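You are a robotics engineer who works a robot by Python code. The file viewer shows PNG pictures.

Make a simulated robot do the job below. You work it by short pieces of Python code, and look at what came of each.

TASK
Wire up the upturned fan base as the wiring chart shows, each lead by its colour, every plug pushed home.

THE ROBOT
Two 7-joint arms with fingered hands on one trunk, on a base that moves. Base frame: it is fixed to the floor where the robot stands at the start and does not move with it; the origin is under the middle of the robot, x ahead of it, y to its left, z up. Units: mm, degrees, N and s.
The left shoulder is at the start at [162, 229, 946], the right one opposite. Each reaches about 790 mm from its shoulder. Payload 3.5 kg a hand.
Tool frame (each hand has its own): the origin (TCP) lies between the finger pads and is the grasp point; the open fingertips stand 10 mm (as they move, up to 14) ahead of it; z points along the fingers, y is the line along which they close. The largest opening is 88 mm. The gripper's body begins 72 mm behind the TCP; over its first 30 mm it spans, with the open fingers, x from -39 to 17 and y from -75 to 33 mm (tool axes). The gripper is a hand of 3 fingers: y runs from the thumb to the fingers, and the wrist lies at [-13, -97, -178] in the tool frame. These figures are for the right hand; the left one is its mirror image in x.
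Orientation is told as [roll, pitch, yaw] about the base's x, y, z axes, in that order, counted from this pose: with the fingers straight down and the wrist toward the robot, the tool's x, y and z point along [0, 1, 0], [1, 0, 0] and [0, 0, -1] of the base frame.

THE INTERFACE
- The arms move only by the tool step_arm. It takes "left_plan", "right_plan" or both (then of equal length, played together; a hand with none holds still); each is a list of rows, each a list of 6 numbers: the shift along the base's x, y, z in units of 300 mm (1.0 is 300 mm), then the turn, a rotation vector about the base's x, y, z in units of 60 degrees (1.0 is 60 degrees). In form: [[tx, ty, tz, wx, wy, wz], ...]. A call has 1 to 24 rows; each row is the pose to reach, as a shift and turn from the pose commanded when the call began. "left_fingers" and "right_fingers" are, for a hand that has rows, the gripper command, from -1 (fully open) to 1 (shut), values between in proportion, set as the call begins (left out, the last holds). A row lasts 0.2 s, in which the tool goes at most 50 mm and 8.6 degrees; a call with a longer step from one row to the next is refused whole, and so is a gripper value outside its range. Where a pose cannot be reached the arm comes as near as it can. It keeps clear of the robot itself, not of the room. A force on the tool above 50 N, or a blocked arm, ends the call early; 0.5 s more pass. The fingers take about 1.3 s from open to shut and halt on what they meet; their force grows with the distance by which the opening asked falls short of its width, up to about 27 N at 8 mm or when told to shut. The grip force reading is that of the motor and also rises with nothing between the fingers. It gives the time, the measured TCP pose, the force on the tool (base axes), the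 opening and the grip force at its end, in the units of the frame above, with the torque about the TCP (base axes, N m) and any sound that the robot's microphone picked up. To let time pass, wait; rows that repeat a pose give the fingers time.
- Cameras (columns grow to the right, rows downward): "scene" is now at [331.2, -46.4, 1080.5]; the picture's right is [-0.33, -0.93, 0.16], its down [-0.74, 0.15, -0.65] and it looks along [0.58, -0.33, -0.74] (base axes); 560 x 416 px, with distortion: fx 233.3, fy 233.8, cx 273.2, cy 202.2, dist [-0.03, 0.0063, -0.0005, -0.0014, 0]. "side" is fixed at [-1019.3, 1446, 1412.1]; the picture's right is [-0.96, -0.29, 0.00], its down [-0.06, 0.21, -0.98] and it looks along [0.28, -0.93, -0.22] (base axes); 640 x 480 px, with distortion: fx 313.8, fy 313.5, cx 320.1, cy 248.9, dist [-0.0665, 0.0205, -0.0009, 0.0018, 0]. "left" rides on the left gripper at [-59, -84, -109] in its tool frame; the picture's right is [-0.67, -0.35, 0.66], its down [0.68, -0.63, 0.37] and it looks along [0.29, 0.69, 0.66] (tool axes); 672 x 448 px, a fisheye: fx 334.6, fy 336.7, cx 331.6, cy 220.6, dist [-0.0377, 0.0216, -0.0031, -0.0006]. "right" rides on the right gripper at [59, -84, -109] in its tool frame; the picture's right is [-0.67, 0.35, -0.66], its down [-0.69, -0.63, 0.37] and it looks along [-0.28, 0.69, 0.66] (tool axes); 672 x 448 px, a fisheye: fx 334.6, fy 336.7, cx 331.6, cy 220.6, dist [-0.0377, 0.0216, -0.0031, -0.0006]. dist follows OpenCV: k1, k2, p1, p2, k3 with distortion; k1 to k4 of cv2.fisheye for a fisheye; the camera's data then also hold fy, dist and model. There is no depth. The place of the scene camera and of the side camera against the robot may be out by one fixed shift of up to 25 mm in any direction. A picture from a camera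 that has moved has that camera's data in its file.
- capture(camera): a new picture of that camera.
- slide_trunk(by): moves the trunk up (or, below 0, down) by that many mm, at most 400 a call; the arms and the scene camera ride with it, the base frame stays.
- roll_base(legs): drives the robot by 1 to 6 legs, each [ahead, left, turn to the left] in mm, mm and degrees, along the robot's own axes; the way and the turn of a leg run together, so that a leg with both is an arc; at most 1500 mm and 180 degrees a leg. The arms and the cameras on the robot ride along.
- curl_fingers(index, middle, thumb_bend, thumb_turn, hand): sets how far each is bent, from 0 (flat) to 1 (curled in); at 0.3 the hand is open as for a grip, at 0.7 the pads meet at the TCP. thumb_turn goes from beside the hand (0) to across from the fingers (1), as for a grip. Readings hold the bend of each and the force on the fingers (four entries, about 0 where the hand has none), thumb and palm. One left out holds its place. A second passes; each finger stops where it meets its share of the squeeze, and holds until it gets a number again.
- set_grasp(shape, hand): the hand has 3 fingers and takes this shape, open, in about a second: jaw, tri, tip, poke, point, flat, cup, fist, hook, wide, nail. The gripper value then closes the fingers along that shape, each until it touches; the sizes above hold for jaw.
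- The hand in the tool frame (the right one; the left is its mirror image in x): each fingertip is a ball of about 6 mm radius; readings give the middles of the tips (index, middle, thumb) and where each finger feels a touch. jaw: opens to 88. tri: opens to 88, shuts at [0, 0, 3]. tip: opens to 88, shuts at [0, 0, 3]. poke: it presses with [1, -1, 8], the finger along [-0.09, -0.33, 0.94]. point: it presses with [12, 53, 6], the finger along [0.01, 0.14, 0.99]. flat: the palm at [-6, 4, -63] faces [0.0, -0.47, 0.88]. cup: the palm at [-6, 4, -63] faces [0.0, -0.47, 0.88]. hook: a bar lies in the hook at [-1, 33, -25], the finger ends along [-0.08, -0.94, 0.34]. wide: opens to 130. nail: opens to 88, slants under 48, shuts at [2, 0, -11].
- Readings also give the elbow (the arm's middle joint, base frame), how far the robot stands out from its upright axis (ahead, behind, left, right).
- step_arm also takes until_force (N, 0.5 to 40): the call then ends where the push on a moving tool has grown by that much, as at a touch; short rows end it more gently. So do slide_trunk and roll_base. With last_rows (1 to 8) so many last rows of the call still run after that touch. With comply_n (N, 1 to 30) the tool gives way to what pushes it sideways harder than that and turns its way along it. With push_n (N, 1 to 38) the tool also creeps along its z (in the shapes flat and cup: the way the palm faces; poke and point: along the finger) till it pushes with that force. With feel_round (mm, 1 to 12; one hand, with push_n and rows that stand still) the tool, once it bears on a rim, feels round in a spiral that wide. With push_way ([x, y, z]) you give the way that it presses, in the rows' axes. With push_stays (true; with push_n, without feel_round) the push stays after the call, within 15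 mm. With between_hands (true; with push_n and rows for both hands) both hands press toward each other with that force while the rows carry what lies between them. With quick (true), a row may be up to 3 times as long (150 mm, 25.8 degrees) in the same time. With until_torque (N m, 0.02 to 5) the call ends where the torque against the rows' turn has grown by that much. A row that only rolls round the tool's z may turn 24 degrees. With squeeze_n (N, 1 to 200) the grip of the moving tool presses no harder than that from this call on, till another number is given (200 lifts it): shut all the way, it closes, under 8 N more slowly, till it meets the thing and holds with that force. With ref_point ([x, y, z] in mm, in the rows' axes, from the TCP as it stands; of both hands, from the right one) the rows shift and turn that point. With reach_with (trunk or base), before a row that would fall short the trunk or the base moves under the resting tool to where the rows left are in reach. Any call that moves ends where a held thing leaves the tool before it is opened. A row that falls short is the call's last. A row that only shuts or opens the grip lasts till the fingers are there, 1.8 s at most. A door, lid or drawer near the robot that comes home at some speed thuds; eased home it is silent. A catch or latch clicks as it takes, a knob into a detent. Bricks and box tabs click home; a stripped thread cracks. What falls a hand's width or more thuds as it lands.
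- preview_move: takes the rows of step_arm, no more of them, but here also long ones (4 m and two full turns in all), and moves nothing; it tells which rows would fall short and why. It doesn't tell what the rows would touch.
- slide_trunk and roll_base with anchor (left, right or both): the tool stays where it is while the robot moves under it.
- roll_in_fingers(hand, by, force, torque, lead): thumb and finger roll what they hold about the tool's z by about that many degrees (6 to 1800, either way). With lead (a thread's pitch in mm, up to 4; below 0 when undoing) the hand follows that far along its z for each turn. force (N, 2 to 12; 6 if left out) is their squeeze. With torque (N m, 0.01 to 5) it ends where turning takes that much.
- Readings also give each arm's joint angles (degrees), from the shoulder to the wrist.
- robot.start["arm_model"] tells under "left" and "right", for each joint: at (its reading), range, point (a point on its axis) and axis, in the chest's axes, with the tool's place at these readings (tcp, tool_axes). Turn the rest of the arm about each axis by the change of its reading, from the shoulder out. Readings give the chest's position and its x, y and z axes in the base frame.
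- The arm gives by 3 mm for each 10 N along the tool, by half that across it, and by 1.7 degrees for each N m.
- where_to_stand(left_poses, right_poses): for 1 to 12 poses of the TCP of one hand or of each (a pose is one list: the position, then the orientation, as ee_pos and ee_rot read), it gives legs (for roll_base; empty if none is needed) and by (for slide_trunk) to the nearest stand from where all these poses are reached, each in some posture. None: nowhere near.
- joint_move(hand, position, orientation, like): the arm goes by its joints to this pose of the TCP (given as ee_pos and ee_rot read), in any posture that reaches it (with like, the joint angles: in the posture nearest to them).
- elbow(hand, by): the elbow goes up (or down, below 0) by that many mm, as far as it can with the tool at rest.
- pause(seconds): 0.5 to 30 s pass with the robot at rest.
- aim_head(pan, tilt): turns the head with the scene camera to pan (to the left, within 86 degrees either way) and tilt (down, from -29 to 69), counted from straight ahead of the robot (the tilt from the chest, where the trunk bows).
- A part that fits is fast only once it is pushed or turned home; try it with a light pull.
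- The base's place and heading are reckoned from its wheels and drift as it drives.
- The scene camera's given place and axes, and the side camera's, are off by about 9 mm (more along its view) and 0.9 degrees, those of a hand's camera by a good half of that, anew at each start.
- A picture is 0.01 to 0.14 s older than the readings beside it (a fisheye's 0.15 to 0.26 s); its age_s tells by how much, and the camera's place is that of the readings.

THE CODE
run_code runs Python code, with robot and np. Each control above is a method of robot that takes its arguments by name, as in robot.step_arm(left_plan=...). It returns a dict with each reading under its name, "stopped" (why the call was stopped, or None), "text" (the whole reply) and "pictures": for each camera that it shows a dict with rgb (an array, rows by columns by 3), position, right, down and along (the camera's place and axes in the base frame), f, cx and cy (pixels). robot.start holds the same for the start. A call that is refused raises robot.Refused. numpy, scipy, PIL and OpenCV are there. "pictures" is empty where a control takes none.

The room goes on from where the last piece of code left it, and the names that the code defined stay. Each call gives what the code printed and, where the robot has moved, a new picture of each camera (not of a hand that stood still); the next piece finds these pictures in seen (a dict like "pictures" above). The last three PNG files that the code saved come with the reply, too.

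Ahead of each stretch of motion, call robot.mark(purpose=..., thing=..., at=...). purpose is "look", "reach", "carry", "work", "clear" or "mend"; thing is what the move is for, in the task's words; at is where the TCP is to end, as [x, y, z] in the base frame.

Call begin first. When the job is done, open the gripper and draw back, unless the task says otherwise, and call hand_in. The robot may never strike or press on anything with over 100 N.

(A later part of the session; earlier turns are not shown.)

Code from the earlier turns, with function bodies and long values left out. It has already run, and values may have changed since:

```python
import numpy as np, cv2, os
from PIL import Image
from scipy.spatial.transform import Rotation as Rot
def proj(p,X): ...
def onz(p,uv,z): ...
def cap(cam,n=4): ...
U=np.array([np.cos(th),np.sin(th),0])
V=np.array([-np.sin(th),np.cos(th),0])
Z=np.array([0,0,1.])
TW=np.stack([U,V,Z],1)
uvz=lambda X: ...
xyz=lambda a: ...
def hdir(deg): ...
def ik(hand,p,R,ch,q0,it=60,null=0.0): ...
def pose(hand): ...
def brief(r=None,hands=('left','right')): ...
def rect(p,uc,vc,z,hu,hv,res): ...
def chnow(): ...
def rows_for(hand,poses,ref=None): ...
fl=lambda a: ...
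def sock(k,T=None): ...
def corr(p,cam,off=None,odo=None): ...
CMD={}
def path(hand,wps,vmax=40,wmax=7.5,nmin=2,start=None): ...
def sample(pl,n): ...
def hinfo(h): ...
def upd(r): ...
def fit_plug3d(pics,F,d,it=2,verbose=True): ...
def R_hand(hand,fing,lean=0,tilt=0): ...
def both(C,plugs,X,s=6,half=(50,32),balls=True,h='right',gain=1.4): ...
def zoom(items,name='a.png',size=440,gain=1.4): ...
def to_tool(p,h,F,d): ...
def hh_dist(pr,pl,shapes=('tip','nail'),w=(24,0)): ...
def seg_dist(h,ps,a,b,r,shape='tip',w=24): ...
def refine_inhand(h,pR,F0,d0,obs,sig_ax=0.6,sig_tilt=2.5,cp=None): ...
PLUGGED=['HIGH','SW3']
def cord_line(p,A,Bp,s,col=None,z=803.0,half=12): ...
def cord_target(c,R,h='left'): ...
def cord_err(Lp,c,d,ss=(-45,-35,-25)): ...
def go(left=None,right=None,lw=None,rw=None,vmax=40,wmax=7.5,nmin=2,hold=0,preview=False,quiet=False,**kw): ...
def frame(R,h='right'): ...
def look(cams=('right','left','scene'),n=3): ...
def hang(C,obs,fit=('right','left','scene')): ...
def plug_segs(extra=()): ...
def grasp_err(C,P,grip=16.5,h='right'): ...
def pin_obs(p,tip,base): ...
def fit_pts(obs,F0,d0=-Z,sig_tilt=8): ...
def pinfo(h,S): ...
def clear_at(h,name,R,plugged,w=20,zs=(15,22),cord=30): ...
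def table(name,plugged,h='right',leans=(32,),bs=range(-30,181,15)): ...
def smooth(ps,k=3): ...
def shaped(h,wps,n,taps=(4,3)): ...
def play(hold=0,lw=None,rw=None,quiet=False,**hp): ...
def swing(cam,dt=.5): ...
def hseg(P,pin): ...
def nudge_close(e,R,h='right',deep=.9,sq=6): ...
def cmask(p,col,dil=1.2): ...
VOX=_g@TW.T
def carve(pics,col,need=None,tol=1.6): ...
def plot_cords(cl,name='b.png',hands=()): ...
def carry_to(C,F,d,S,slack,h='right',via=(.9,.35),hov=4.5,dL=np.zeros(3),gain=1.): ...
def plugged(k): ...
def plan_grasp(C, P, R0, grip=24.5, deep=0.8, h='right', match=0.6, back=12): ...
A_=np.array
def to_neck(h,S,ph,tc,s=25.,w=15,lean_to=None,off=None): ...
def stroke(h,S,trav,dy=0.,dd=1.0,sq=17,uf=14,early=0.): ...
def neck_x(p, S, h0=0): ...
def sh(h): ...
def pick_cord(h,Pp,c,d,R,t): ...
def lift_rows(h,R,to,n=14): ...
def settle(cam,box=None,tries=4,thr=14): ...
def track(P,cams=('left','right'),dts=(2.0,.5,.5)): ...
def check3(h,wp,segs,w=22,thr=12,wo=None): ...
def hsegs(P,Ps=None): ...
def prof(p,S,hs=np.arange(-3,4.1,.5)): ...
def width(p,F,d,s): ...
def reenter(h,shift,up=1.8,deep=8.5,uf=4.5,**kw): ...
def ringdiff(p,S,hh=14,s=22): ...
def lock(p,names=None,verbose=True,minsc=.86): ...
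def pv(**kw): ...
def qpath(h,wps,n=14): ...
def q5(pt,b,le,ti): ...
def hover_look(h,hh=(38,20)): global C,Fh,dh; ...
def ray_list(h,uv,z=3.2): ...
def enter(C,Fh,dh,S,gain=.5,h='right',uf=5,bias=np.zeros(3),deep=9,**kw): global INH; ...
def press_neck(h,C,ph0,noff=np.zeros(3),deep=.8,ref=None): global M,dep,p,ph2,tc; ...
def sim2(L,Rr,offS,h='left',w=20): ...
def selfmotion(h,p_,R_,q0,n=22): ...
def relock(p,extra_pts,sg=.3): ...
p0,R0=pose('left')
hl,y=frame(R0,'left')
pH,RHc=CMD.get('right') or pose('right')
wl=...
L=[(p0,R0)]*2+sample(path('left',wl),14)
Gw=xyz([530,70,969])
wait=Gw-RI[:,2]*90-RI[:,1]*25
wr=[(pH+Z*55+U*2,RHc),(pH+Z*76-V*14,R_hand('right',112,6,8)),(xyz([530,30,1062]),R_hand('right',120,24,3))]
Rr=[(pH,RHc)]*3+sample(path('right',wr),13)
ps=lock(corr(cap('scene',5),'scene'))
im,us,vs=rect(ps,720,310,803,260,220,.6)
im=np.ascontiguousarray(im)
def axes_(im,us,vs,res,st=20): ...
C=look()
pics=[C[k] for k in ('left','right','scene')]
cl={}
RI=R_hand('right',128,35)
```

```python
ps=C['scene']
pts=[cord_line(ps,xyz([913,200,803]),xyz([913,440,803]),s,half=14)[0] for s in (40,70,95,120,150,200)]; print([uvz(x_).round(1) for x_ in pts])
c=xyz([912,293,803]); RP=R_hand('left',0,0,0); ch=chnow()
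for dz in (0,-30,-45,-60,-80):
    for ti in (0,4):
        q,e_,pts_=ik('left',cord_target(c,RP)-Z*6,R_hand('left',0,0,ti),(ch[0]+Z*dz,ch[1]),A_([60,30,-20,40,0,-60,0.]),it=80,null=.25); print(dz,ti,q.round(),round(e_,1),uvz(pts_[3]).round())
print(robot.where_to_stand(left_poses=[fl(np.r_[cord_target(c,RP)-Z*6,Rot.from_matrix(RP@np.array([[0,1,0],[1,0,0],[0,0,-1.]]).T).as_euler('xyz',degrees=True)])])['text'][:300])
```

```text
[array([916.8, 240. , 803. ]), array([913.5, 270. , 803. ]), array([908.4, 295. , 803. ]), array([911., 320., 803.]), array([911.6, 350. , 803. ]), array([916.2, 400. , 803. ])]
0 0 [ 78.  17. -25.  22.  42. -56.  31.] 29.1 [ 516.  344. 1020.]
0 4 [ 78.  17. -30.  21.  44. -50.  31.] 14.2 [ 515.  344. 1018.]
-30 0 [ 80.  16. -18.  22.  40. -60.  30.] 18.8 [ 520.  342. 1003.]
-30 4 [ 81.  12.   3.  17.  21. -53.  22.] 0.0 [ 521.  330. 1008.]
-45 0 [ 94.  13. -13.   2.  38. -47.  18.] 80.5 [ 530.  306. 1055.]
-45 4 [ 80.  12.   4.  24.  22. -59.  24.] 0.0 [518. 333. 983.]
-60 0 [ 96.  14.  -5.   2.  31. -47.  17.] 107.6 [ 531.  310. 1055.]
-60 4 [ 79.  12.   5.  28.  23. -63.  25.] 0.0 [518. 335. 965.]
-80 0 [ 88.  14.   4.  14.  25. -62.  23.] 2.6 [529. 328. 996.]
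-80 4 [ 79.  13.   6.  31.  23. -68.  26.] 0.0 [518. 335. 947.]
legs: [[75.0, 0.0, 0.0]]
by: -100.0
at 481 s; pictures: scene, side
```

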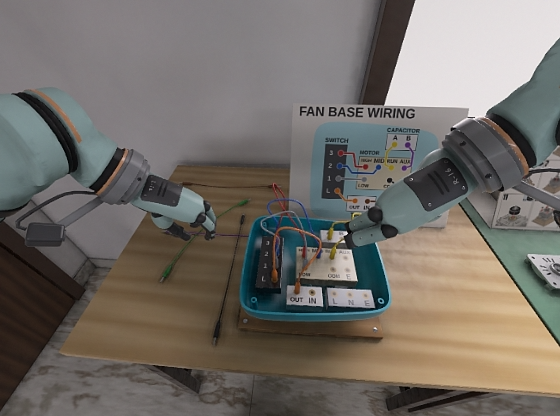

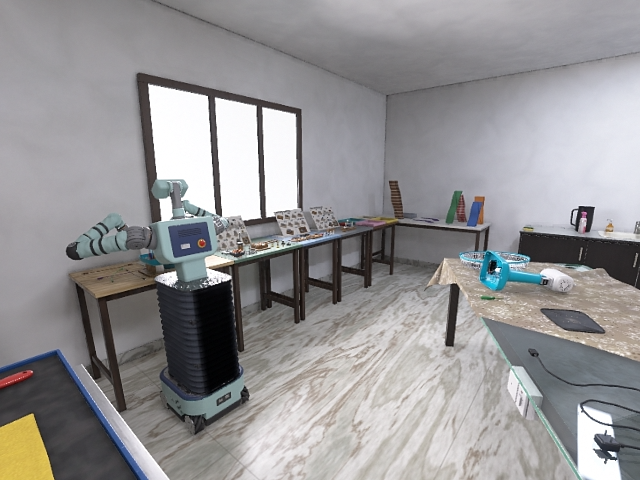

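```python
robot.mark(purpose='reach',thing='brown lead',at=fl(cord_target(c,RP)+Z*24))
r=upd(robot.set_grasp(shape='nail',hand='left')); r=upd(robot.set_grasp(shape='tip',hand='right'))
RP=R_hand('left',0,0,2.5); Gw=xyz([522,58,969]); wait=Gw-RI[:,2]*90-RI[:,1]*25
wl=[(xyz([700,290,985]),R_hand('left',-45,5,2)),(xyz([870,293,935]),RP)]
t_=pv(left=wl,right=[(wait,RI)]); print(t_); assert 'every row' in t_
r=go(left=wl,right=[(wait,RI)],lw=15,rw=22)
assert not r['stopped']
ch0=chnow()
r=upd(robot.slide_trunk(by=-70)); CMD.clear(); brief(r,['left','right']); print(chnow()[0]-ch0[0],chnow()[1].round(3))
```

```text
every row is in reach
left uvz [871.2 293.9 929. ] rot [-0.3, -2.1, -23.0] F [ 0.3 -0.1  0.1] w 14.5 gf 0.0 q [ 79.  36. -40.  61.  67. -84.  57.] el [ 512.  430. 1050.]
right uvz [ 498.9    5.6 1046.1] rot [-34.8, 0.0, 105.1] F [-0.5 -0.3 -0.2] w 23.8 gf 0.1 q [ 57.  66. -15. 137. 136. -84. -35.] el [ 412. -365. 1055.]
left uvz [870.2 293.  861.8] rot [-0.2, -2.2, -23.1] F [0.  0.  0.5] w 14.4 gf 0.1 q [  76.   34.  -22.   74.   62. -101.   61.] el [531. 433. 924.]
right uvz [496.9   6.2 975.1] rot [-34.8, 0.1, 104.8] F [-0.4  0.8 -0.7] w 23.8 gf 0.1 q [ 65.  77. -15. 143. 140. -74. -37.] el [ 420. -383. 1016.]
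[ 30.4 -13.5 -77.7] [[ 0.881  0.386  0.274]
 [-0.368  0.923 -0.115]
 [-0.297  0.001  0.955]]
at 487 s; pictures: scene, right, left, side
```

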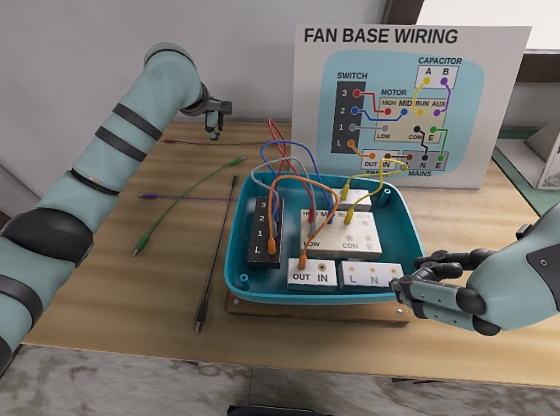

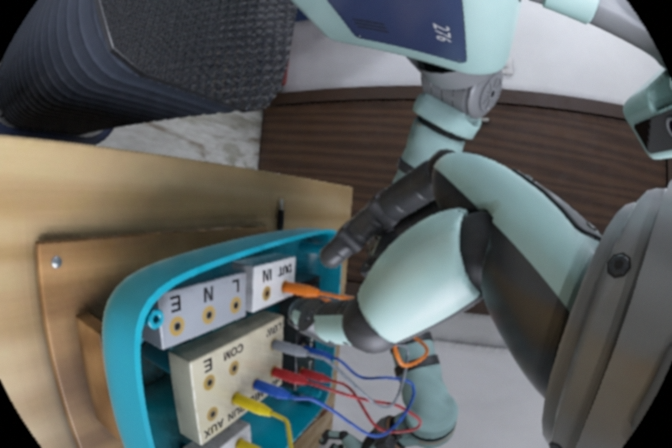

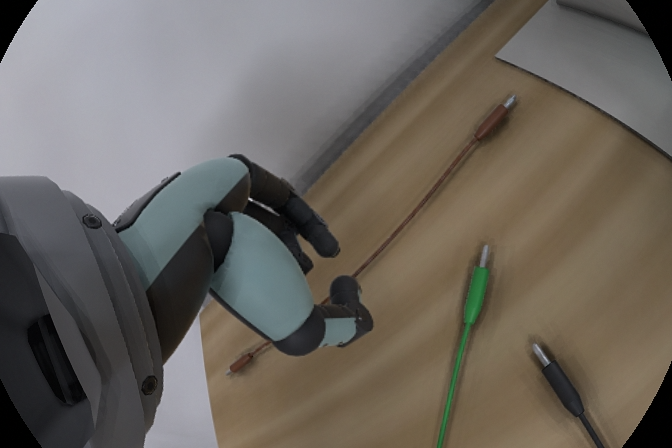

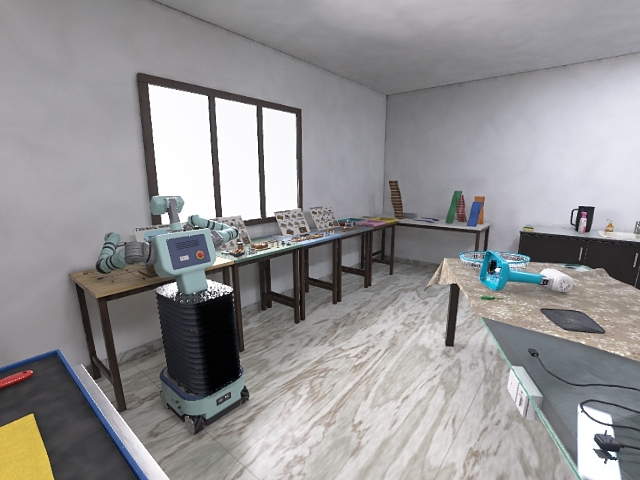

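```python
pl=corr(cap('left',4),'left')
A0=onz(pl,(478,139),805.5); print('right plug back',uvz(A0), 'left plug back',uvz(onz(pl,(252,355),805.5)))
pts=[cord_line(pl,xyz([913,200,803]),xyz([913,440,803]),s,half=14)[0] for s in (10,30,50,70,80)]; print([uvz(x_).round(1) for x_ in pts])
vv=[uvz(x_)[1] for x_ in pts]; k=np.polyfit(vv,[uvz(x_)[0] for x_ in pts],2); vp=uvz(A0)[1]+97
c=xyz([np.polyval(k,vp),vp,803]); sl=np.polyval(np.polyder(k),vp-10); dC=xyz([sl,1,0]); dC/=np.linalg.norm(dC); print(uvz(c),sl)
RP=R_hand('left',-np.degrees(np.arctan(sl)),0,0); hov=cord_target(c,RP)+Z*24
wl=[(hov+Z*14-U*6,RP),(hov,RP)]
t_=pv(left=wl+[(hov-Z*30,RP)]); print(t_); assert 'every row' in t_
r=go(left=wl,vmax=20,hold=3)
pl=corr(cap('left',4),'left'); t=cord_err(pl,c,dC,(-45,-35,-25,-15)); print(t)
```

```text
right plug back [922.60220189 188.55126634 805.5       ] left plug back [919.92838884 438.56702438 805.5       ]
[array([925.1, 210. , 803. ]), array([922.3, 230. , 803. ]), array([919.8, 250. , 803. ]), array([917.9, 270. , 803. ]), array([916.9, 280. , 803. ])]
[916.56576496 285.55126634 803.        ] -0.08477782081283058
every row is in reach
left uvz [918.8 285.7 818.8] rot [0.2, 0.0, -18.0] F [1.2 0.1 0.4] w 14.4 gf 0.1 q [ 84.  27. -27.  50.  53. -86.  54.] el [552. 389. 946.]
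[np.float64(-0.3), np.float64(0.1), np.float64(0.2), np.float64(0.3)]
at 489 s; pictures: scene, left, side
```

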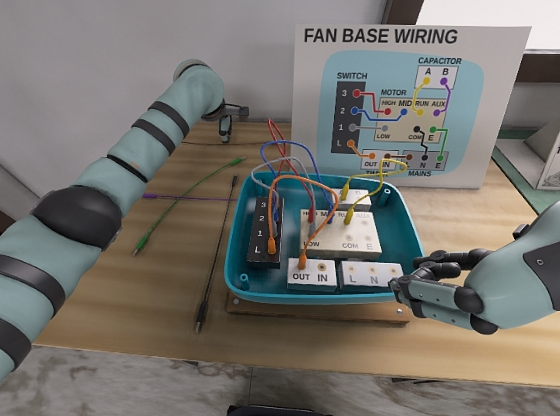

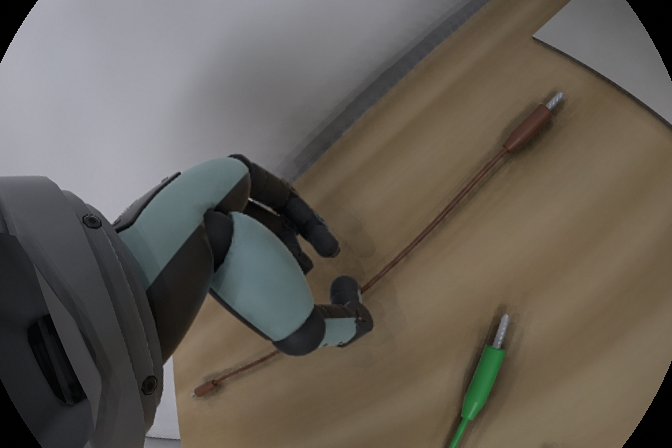

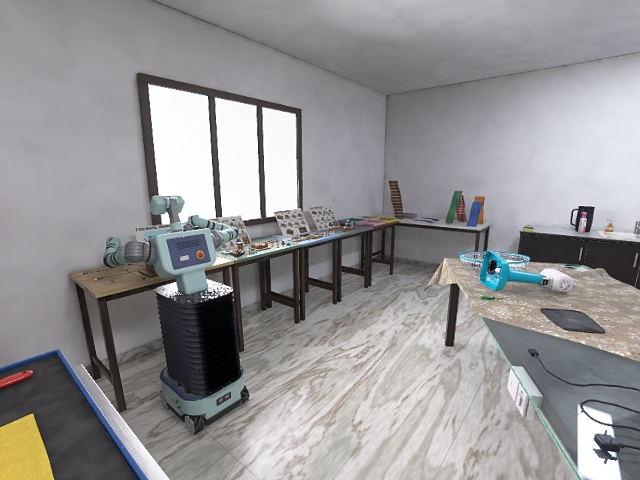

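```python
robot.mark(purpose='reach',thing='brown lead',at=fl(cord_target(c,RP)))
ok=pick_cord('left',pl,c,dC,RP,0.3)
pl2=corr(cap('left',3),'left'); zoom([(pl2,c,60,[])],size=600)
```

```text
lat [-0.6 -0.   0. ]
STOPPED: stopped in row 9 (left hand): the force on the tool changed by as much as was asked; the commanded pose now lies on the row's line, as far along as the tool got
left uvz [917.7 288.2 794.7] rot [0.2, 0.0, -18.0] F [ 0.4 -0.1  0.3] w 16.3 gf 0.1 q [ 82.  26. -27.  49.  52. -83.  54.] el [547. 389. 934.]
{'grip_width': 0.0, 'grip_force': 5.1, 'finger forces': [4.1, 0.0, 0.1, 0.1, 0.1, 0.0], 'fingertips': [[-3.0, 3.9, -10.3], [7.2, -3.0, -39.7], [-1.8, -5.7, -12.0]], 'touch': [[-6.8, -0.3, -4.2], None, None]}
[916.79296828 285.84265482 796.4       ]
box (278, 213) scale 5.0 at x 0
at 493 s; pictures: scene, left, side, a.png
```

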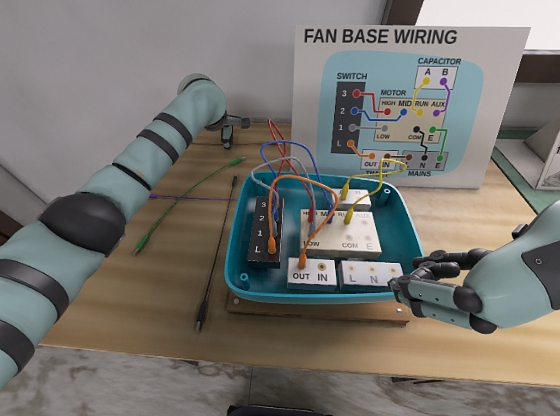

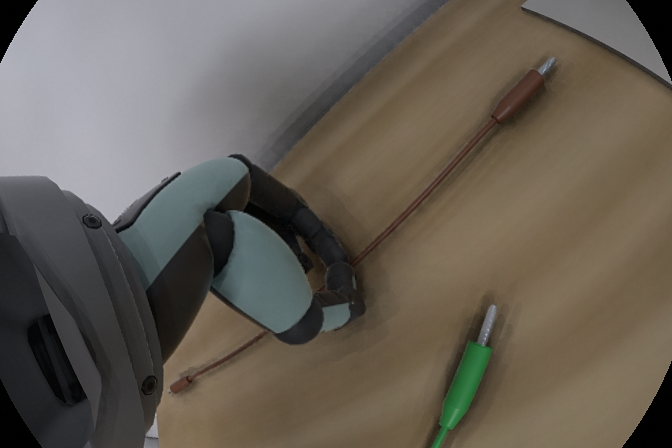

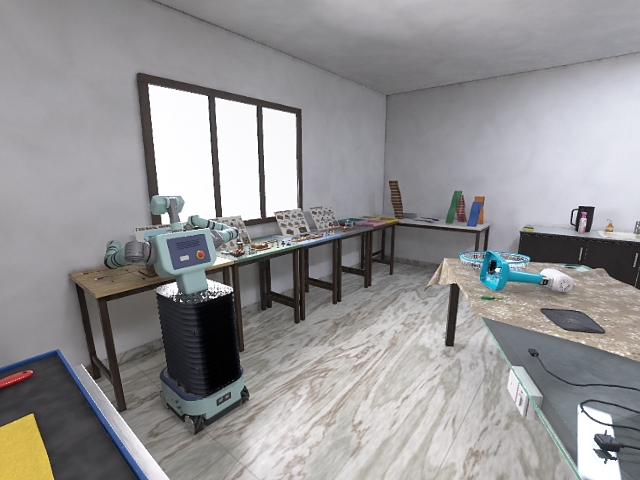

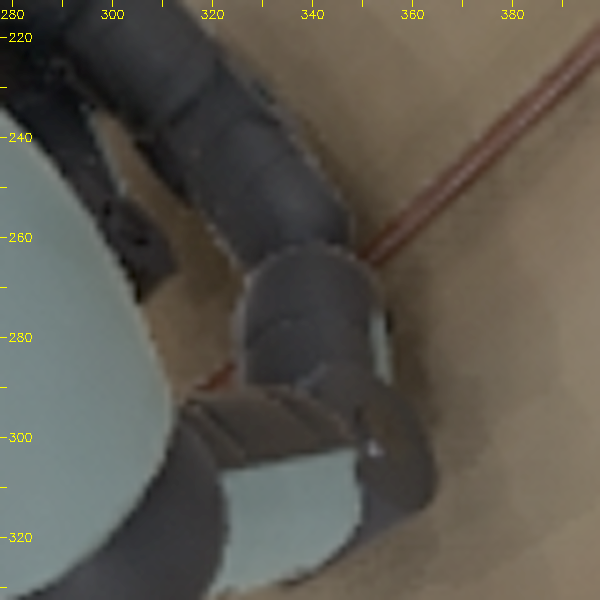

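```python
RH=R_hand('left',-120,0,14); Fl=xyz([521,58,952]); pHw=Fl+Z*172-hdir(-120+87)*28; print(uvz(pHw))
robot.mark(purpose='carry',thing='brown lead',at=fl(pHw))
rows=lift_rows('left',RP,[(xyz([910,289,860]),RP),(xyz([893,292,905]),R_hand('left',-4,0,2))],6)
r=play(left=rows); hinfo('left')
assert not r['stopped']
r=upd(robot.slide_trunk(by=70)); CMD.clear(); brief(r,['left','right']); print(chnow()[0]-ch0[0],chnow()[1].round(3))
```

```text
[ 497.5172241    73.24989298 1124.        ]
left 9 max step 20 mm 3.7 deg
left uvz [892.3 293.3 902.5] rot [0.0, -1.6, -26.9] F [-0.3 -1.1  0. ] w 0.0 gf 5.0 q [  84.   32.  -20.   64.   64. -100.   52.] el [549. 412. 959.]
{'grip_width': 0.0, 'grip_force': 5.0, 'finger forces': [0.0, 0.0, 0.0, 0.0, 0.1, 0.0], 'fingertips': [[-3.0, 3.9, -10.3], [7.6, -2.2, -47.8], [-1.8, -5.7, -12.0]], 'touch': None}
left uvz [895.3 292.9 971.6] rot [-0.1, -1.9, -26.9] F [-0.2  0.2  0.4] w 0.0 gf 5.5 q [ 82.  23. -13.  48.  53. -90.  39.] el [ 526.  373. 1055.]
right uvz [ 499.1    4.8 1043.2] rot [-34.4, -0.4, 105.1] F [ 0.1  0.2 -0.7] w 23.8 gf 0.1 q [ 61.  74. -22. 137. 137. -74. -43.] el [ 397. -379. 1090.]
[ 0.9 -2.2  1.4] [[ 0.906  0.386  0.176]
 [-0.379  0.923 -0.074]
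 [-0.191  0.001  0.982]]
at 497 s; pictures: scene, right, left, side
```

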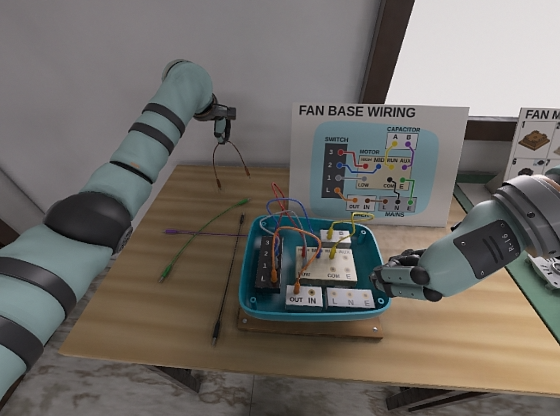

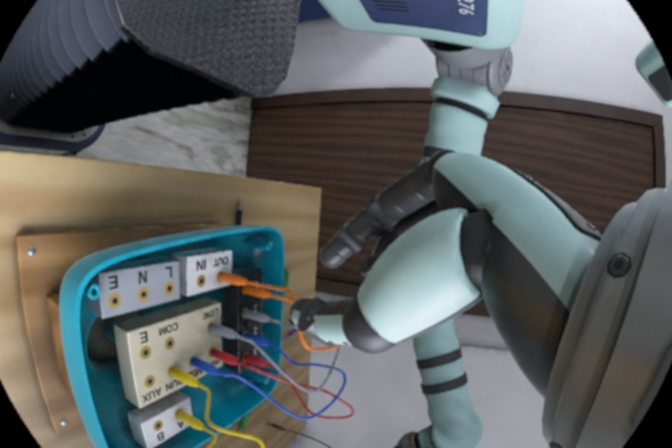

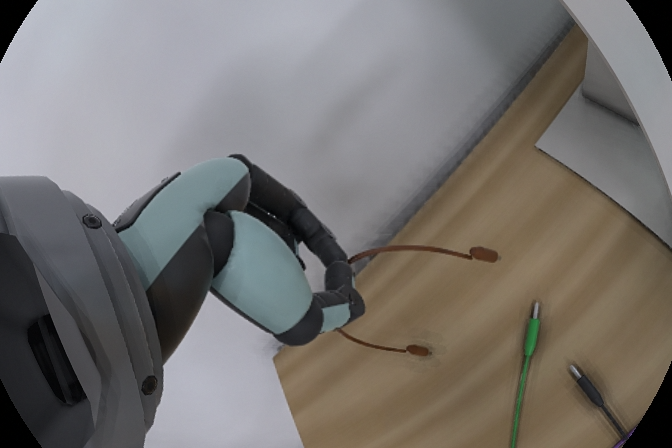

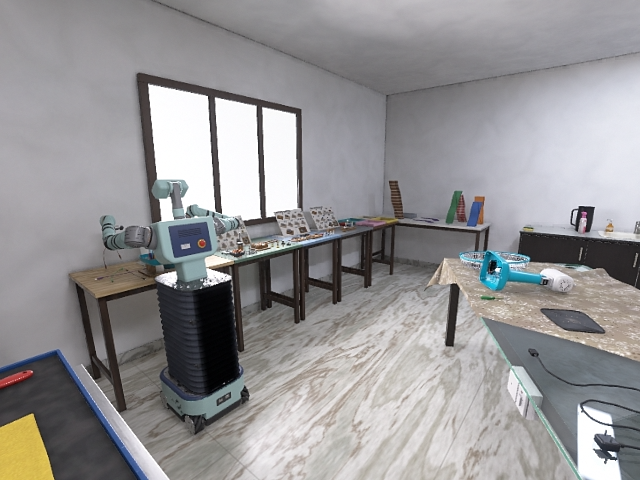

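```python
CMD['left']=pose('left'); CMD['right']=pose('right')
def carry_rows(h,wps,n,taps=(4,3)):
    rows=shaped(h,wps,n,taps); idx=np.unique(np.linspace(0,len(rows)-1,min(len(rows),24)).round().astype(int))
    t_=robot.preview_move(**{h+'_plan':rows_for(h,[rows[i] for i in idx],CMD[h])})['text'].split('\n')[0][:200]; print(t_); return rows,'every row' in t_
wps=[(xyz([865,295,1035]),R_hand('left',-14,0,5)),(xyz([700,290,1105]),R_hand('left',-50,0,10)),(xyz([545,250,1128]),R_hand('left',-84,3,14)),(xyz([484,165,1128]),R_hand('left',-104,2,14)),(xyz([484,105,1126]),R_hand('left',-115,0,14)),(pHw,RH)]
rows,ok=carry_rows('left',wps,19)
print(min((float(hh_dist(CMD['right'],b,('tip','nail'),(22,0))[0]),i) for i,b in enumerate(rows)))
Fs=pHw-Z*110+hdir(-120-93)*31; print(uvz(Fs),seg_dist('right',CMD['right'],Fs-Z*14,Fs+Z*80,4.5,'tip',22),seg_dist('right',(Fl+Z*17,RI),Fs-Z*14,Fs+Z*80,4.5,'tip',22),hh_dist((Fl+Z*17,RI),(pHw,RH),('tip','nail'),(22,0)))
print([tuple(uvz(p_+hdir(np.degrees(np.arctan2(uvz(R_[:,1])[1],uvz(R_[:,1])[0]))+87)*28).round()) for p_,R_ in rows[12:]])
```

```text
every row is in reach
(47.2, 23)
[ 471.51843649   90.13370307 1014.        ] (np.float64(50.4), 'md0') (np.float64(11.4), 'ix0') (np.float64(46.5), 'wrist', 'md0')
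[(np.float64(645.0), np.float64(277.0), np.float64(1117.0)), (np.float64(616.0), np.float64(264.0), np.float64(1121.0)), (np.float64(588.0), np.float64(246.0), np.float64(1124.0)), (np.float64(563.0), np.float64(223.0), np.float64(1126.0)), (np.float64(542.0), np.float64(194.0), np.float64(1127.0)), (np.float64(527.0), np.float64(161.0), np.float64(1127.0)), (np.float64(519.0), np.float64(128.0), np.float64(1127.0)), (np.float64(516.0), np.float64(98.0), np.float64(1126.0)), (np.float64(517.0), np.float64(77.0), np.float64(1125.0)), (np.float64(519.0), np.float64(64.0), np.float64(1124.0)), (np.float64(521.0), np.float64(59.0), np.float64(1124.0)), (np.float64(521.0), np.float64(58.0), np.float64(1124.0))]
at 498 s; pictures: scene, side
```

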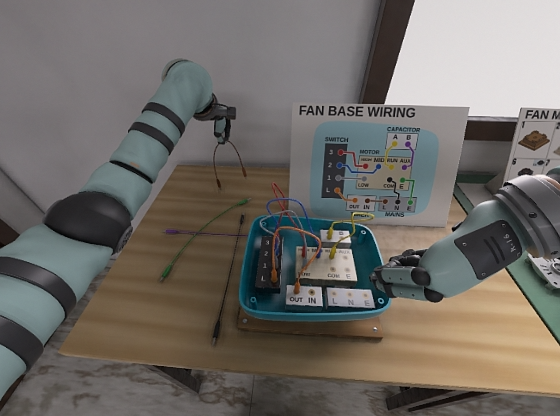

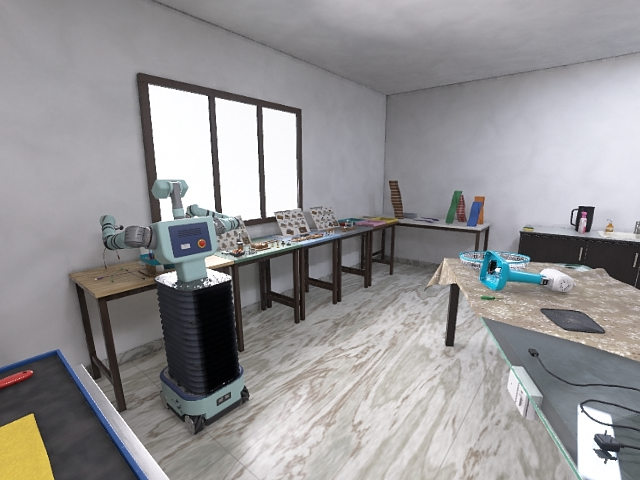

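```python
wps[3]=(xyz([478,168,1128]),wps[3][1]); wps[4]=(xyz([477,105,1126]),wps[4][1])
rows,ok=carry_rows('left',wps,19); assert ok
r=play(left=rows)
upd(robot.pause(seconds=5.))
C=look()
zoom([(C['right'],Fl+Z*15,60,[(Fl,-Z)]),(C['left'],Fl+Z*15,50,[(Fl,-Z)]),(C['scene'],Fl+Z*15,40,[(Fl,-Z),(Fs,-Z)])])
```

```text
every row is in reach
left 24 max step 34 mm 7.0 deg
left uvz [ 496.2   73.9 1126.9] rot [-0.2, -14.0, -143.0] F [ 0.5 -0.8  0. ] w 0.0 gf 5.0 q [  81.   16.  -15.  103.  150. -128.   27.] el [ 522.  339. 1037.]
lock right 8 rms 0.03 [ 0.31 -0.14  0.61  0.02  0.03 -0.03]
lock left 5 rms 0.04 [-0.59  0.28 -1.48 -0.06 -0.02  0.02]
lock scene 5 rms 0.09 [ 1.07  0.8   0.53 -0.04  0.08  0.02]
box (190, 220) scale 3.67 at x 0
box (403, 325) scale 4.4 at x 440
box (286, 241) scale 5.5 at x 880
at 509 s; pictures: scene, left, side, a.png
```

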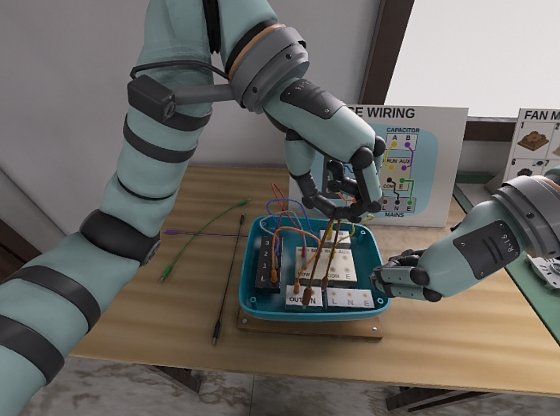

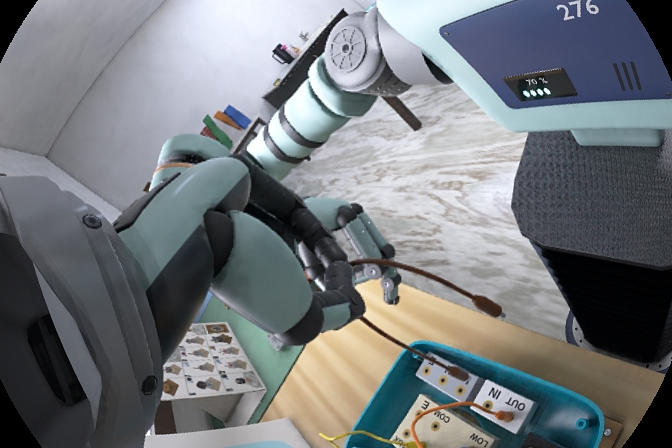

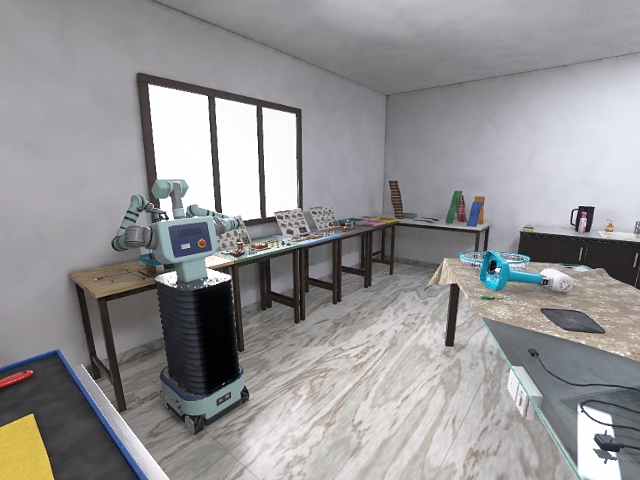

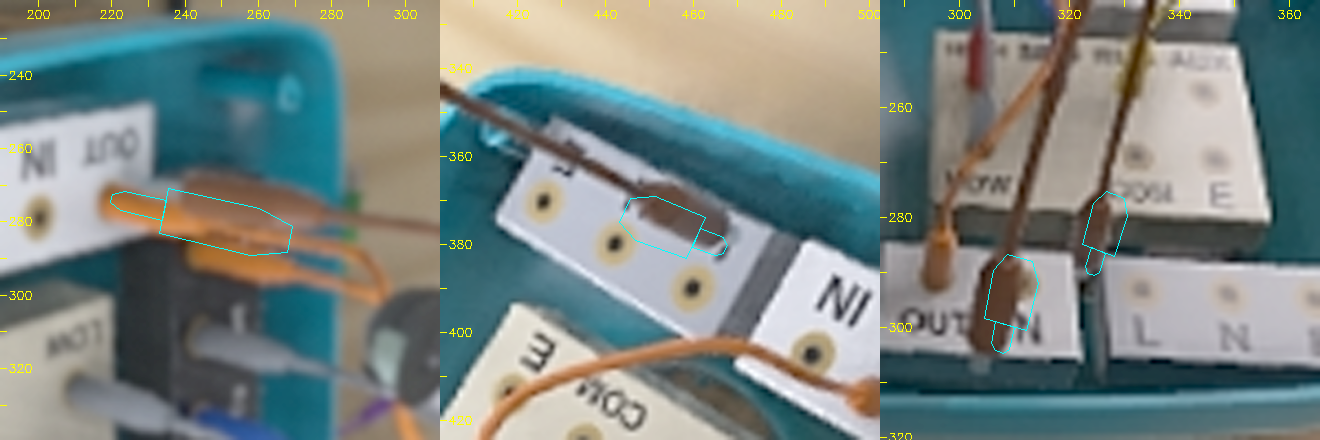

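```python
P=hang(C,{'right':(257,273.5),'left':(458,373),'scene':(325,282)},fit=('left','scene'))
Ps=hang(C,{'left':(487,306),'scene':(306,295)},fit=('left','scene'))
def fit_mix(C,P,auto,pts=(),sig_tilt=5):
    Pa=fit_plug3d([C[k] for k in auto],*P,verbose=False); assert np.linalg.norm(Pa[0]-P[0])<8
    ob=[(C[k],s,proj(C[k],Pa[0]-Pa[1]*s),.5) for k in auto for s in (2,24)]
    return fit_pts(ob+[(C[k],)+tuple(x_) for k,*x_ in pts],*Pa,sig_tilt=sig_tilt)
upd(robot.pause(seconds=.6)); C=look(); P=fit_plug3d([C[k] for k in ('left','scene')],*P)
zoom([(C['right'],P[0]+Z*12,40,[P]),(C['left'],P[0]+Z*12,25,[P]),(C['scene'],P[0]+Z*12,22,[P])])
```

```text
F [517.6  61.3 956. ] d [ 0.04  -0.058 -0.998] tilt 4.0
F [ 466.9   94.  1017.2] d [-0.081  0.024 -0.996] tilt 4.8
lock right 8 rms 0.03 [ 0.25 -0.13  0.66  0.02  0.03 -0.02]
lock left 5 rms 0.04 [-0.59  0.29 -1.47 -0.06 -0.01  0.03]
lock scene 5 rms 0.09 [ 1.07  0.8   0.48 -0.04  0.08  0.01]
F [517.5  61.2 955.9] d [ 0.042 -0.061 -0.997] tilt 4.2
box (214, 235) scale 5.5 at x 0
box (432, 348) scale 8.8 at x 440
box (302, 260) scale 10.0 at x 880
at 509 s; pictures: scene, side, a.png
```

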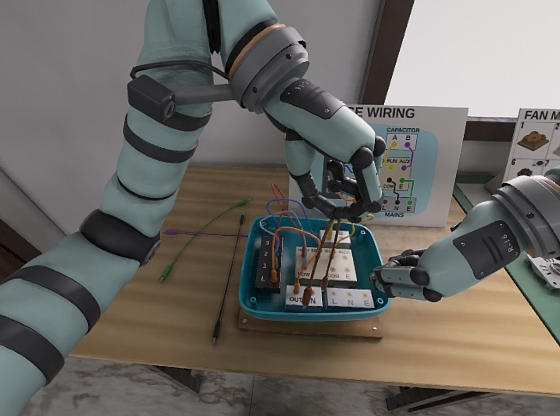

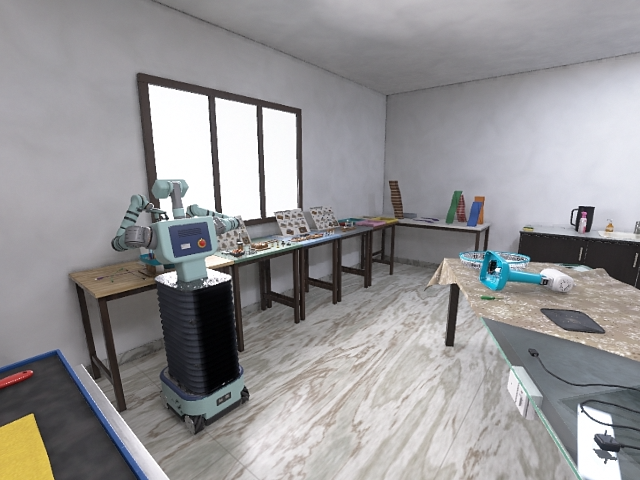

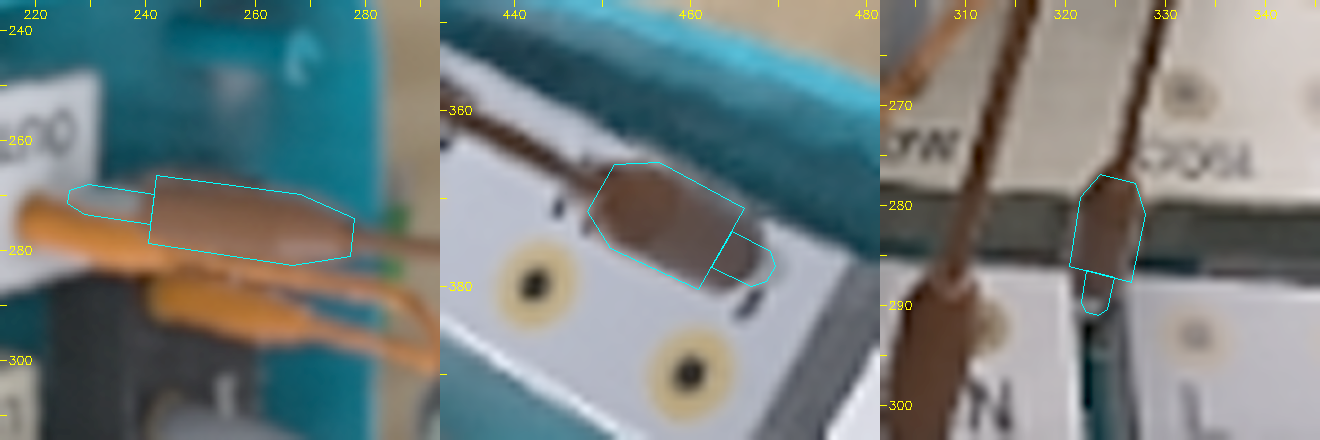

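```python
table('IN',PLUGGED,'right',leans=(35,),bs=range(110,146,6))
G,RG,wp=plan_grasp(C,P,RI,grip=17,deep=.6,h='right')
check3('right',wp,hsegs(P,Ps),w=22)
t_=pv(right=wp); print(t_); assert 'every row' in t_
robot.mark(purpose='reach',thing='first plug of the brown lead',at=fl(wp[-1][0]))
r=go(right=wp,vmax=22,hold=3)
C=look()
e=grasp_err(C,P,17,'right')
both(C,[P],P[0]+Z*12,h='right')
```

```text
IN right 35 [(110, 0.6), (116, 3.1), (122, 5.2), (128, 6.5), (134, 7.9), (140, 9.3)]
in-hand lean 35.3 ytilt -1.7
hands 33.8 ('wrist', 'md0')
  hang 4.5 ('ix2', 14) end 4.5
  short 10.6 ('ix0', 14) end 10.7
every row is in reach
right uvz [516.8  62.3 975.9] rot [-35.2, 2.6, 104.9] F [-0.6 -0.4  0.4] w 23.8 gf 0.0 q [ 63.  59. -38. 136. 113. -73. -36.] el [ 444. -333. 1043.]
lock right 7 rms 0.05 [-0.17 -1.37 -0.42  0.08  0.06 -0.02]
lock left 3 rms 0.05 [-0.53  0.32 -1.18 -0.06 -0.02  0.02]
lock scene 1 rms 0.00 [ 1.14  0.9   0.44 -0.05  0.08  0.02]
err lean 1.5 fingers -0.1 up -0.4 tips [ 0.  -0.4  2.2]
at 512 s; pictures: scene, right, side, a.png
```

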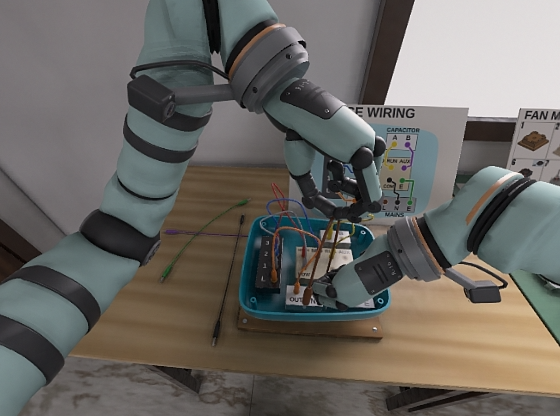

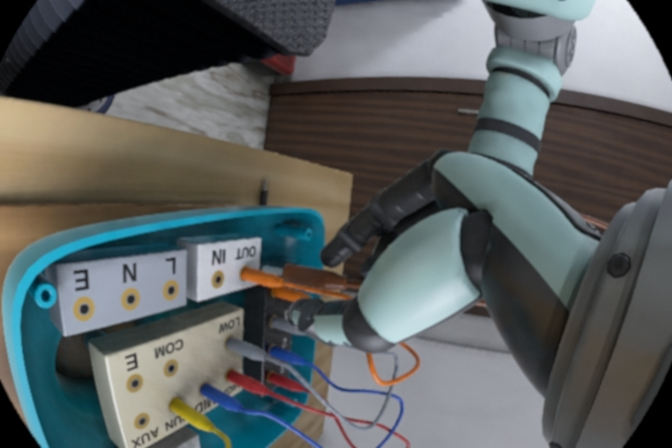

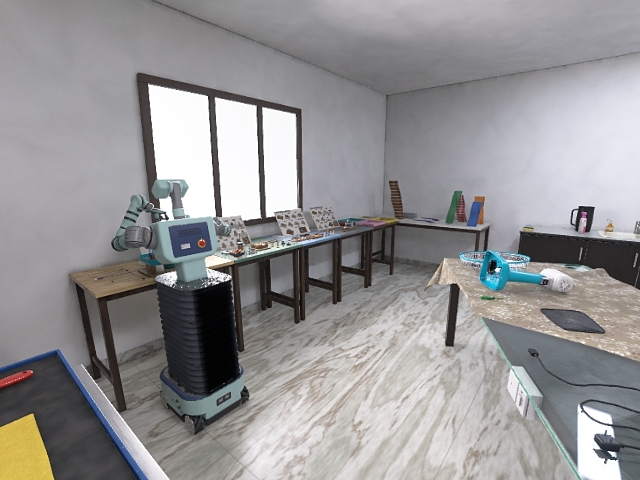

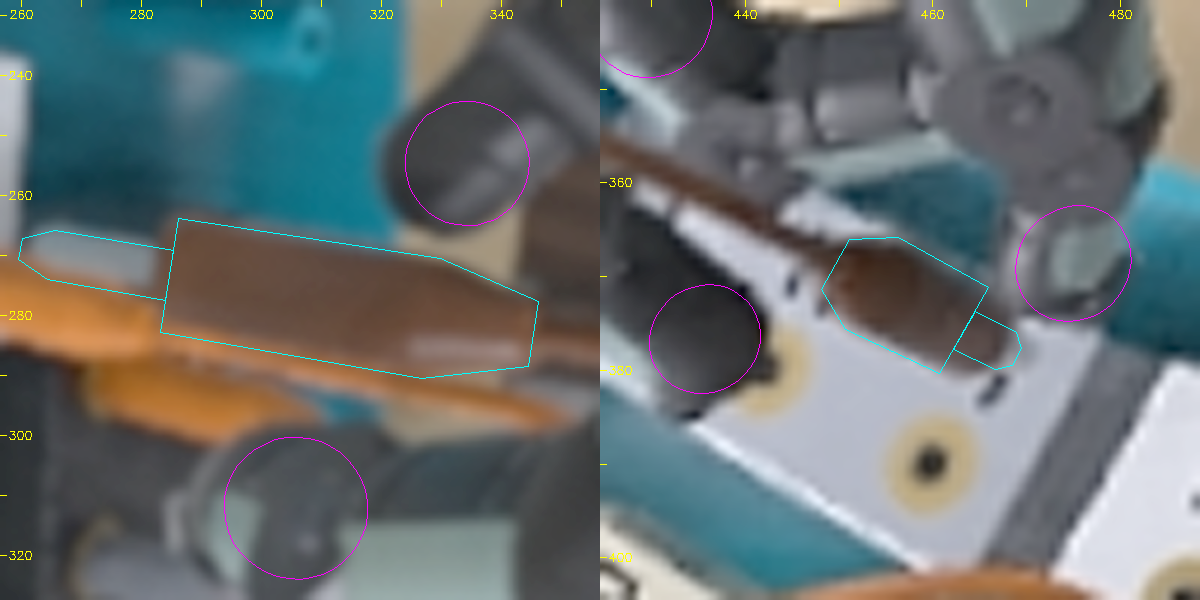

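```python
hl,y=frame(RG,'right'); P2=(P[0]+hl*.2,P[1]); e=grasp_err(C,P2,17,'right')
nudge_close(e,RG,'right',deep=.5)
C=look()
both(C,[P2],P2[0]+Z*8,h='right')
```

```text
err lean 1.7 fingers -0.1 up -0.4 tips [ 0.  -0.4  2.2]
{'grip_width': 6.3, 'grip_force': 5.6, 'finger forces': [4.7, 0.0, 0.0, 0.0, 4.7, 0.0], 'fingertips': [[0.8, 6.9, 2.1], [-7.4, -3.3, -44.9], [-0.3, -9.3, 1.8]], 'touch': [[-0.5, 3.7, 2.7], None, [-0.2, -5.1, 2.2]]}
lock right 7 rms 0.04 [-0.32 -1.96 -0.05  0.07  0.04 -0.01]
lock left 3 rms 0.05 [-0.52  0.37 -1.16 -0.06 -0.02  0.02]
lock scene 1 rms 0.00 [ 1.13  0.91  0.44 -0.05  0.08  0.02]
at 514 s; pictures: scene, right, side, a.png
```

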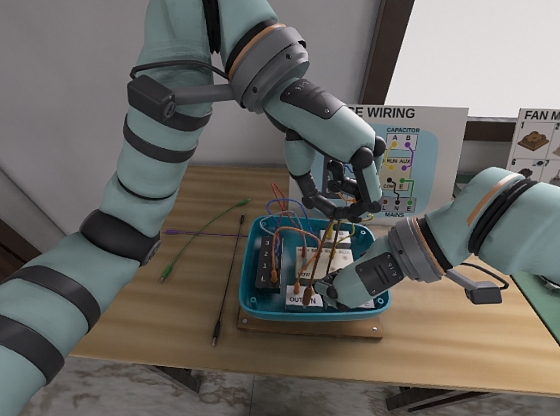

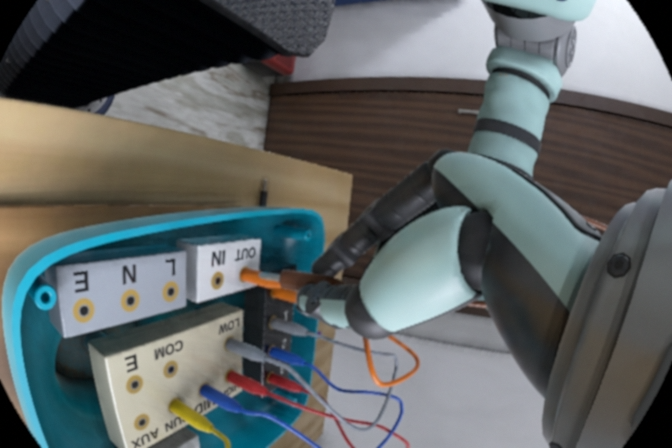

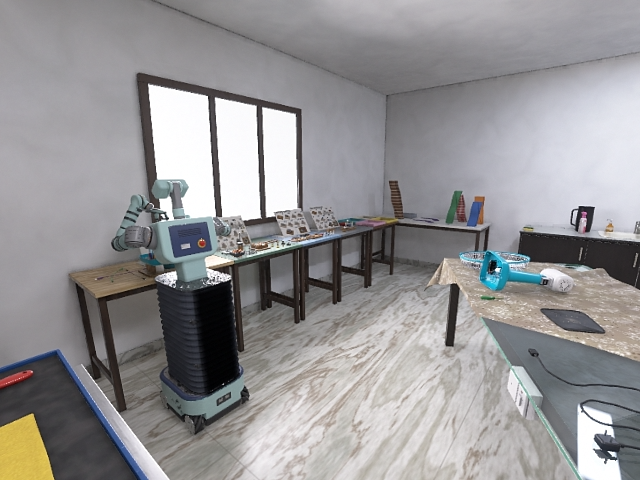

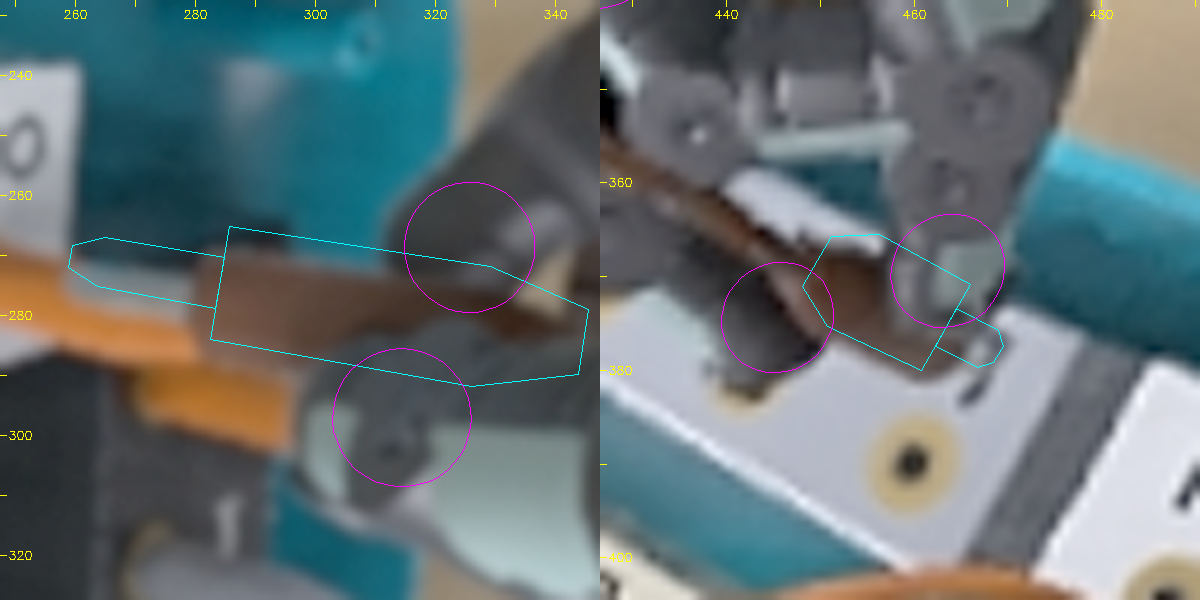

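```python
S_=sock('IN')
obs=pin_obs(C['right'],(257.7,274.3),(277,277))+[(C['right'],2,A_([287,278.6]),.4,True),(C['left'],10,proj(C['left'],P2[0]-P2[1]*10)+A_([-.6,1.1]),.5,True),(C['left'],-13.6,A_([467.5,378.5]),1.0)]
F,d=refine_inhand('right',C['right'],*P2,obs,sig_tilt=4,sig_ax=1.0)
INH=to_tool(C['right'],'right',F,d); print(INH)
wpI,wpH=carry_to(C,F,d,S_,slack=30,h='right',gain=.6,dL=xyz([6,8,0]),hov=4.)
dS=wpH[-1][0]-CMD['left'][0]; print('short at',uvz(Ps[0]+dS),[seg_dist('right',(wpI[-1][0]+Z*z,wpI[-1][1]),Ps[0]+dS-Z*14,Ps[0]+dS+Z*80,4.5,'tip',9) for z in (0,-18)])
zoom([(C['right'],F+Z*4,50,[(F,d)]),(C['left'],F+Z*10,25,[(F,d)])],size=600)
```

```text
chi2 2.0 tip [519.69  58.76 941.81] sd [0.29 0.67 0.5 ] d [ 0.066 -0.092 -0.994] tilt 6.5 grip at 18.9
(array([11.17672648, -2.75735827, 17.29297019]), array([ 0.57866601, -0.06884346,  0.81265382]))
move [ 16.4  12.7 -35.9] strand now 151 seated 140
 hands (np.float64(29.6), 'wrist', 'md0') [('OUT', 9.8, 'ix2')]
 hands (np.float64(38.6), 'wrist', 'md0') [('OUT', 6.9, 'ix1')]
short at [489.31747685 114.69797875 951.31430354] [(np.float64(14.2), 'md0'), (np.float64(14.2), 'md0')]
box (239, 229) scale 6.0 at x 0
box (431, 349) scale 12.0 at x 600
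at 514 s; pictures: a.png
```

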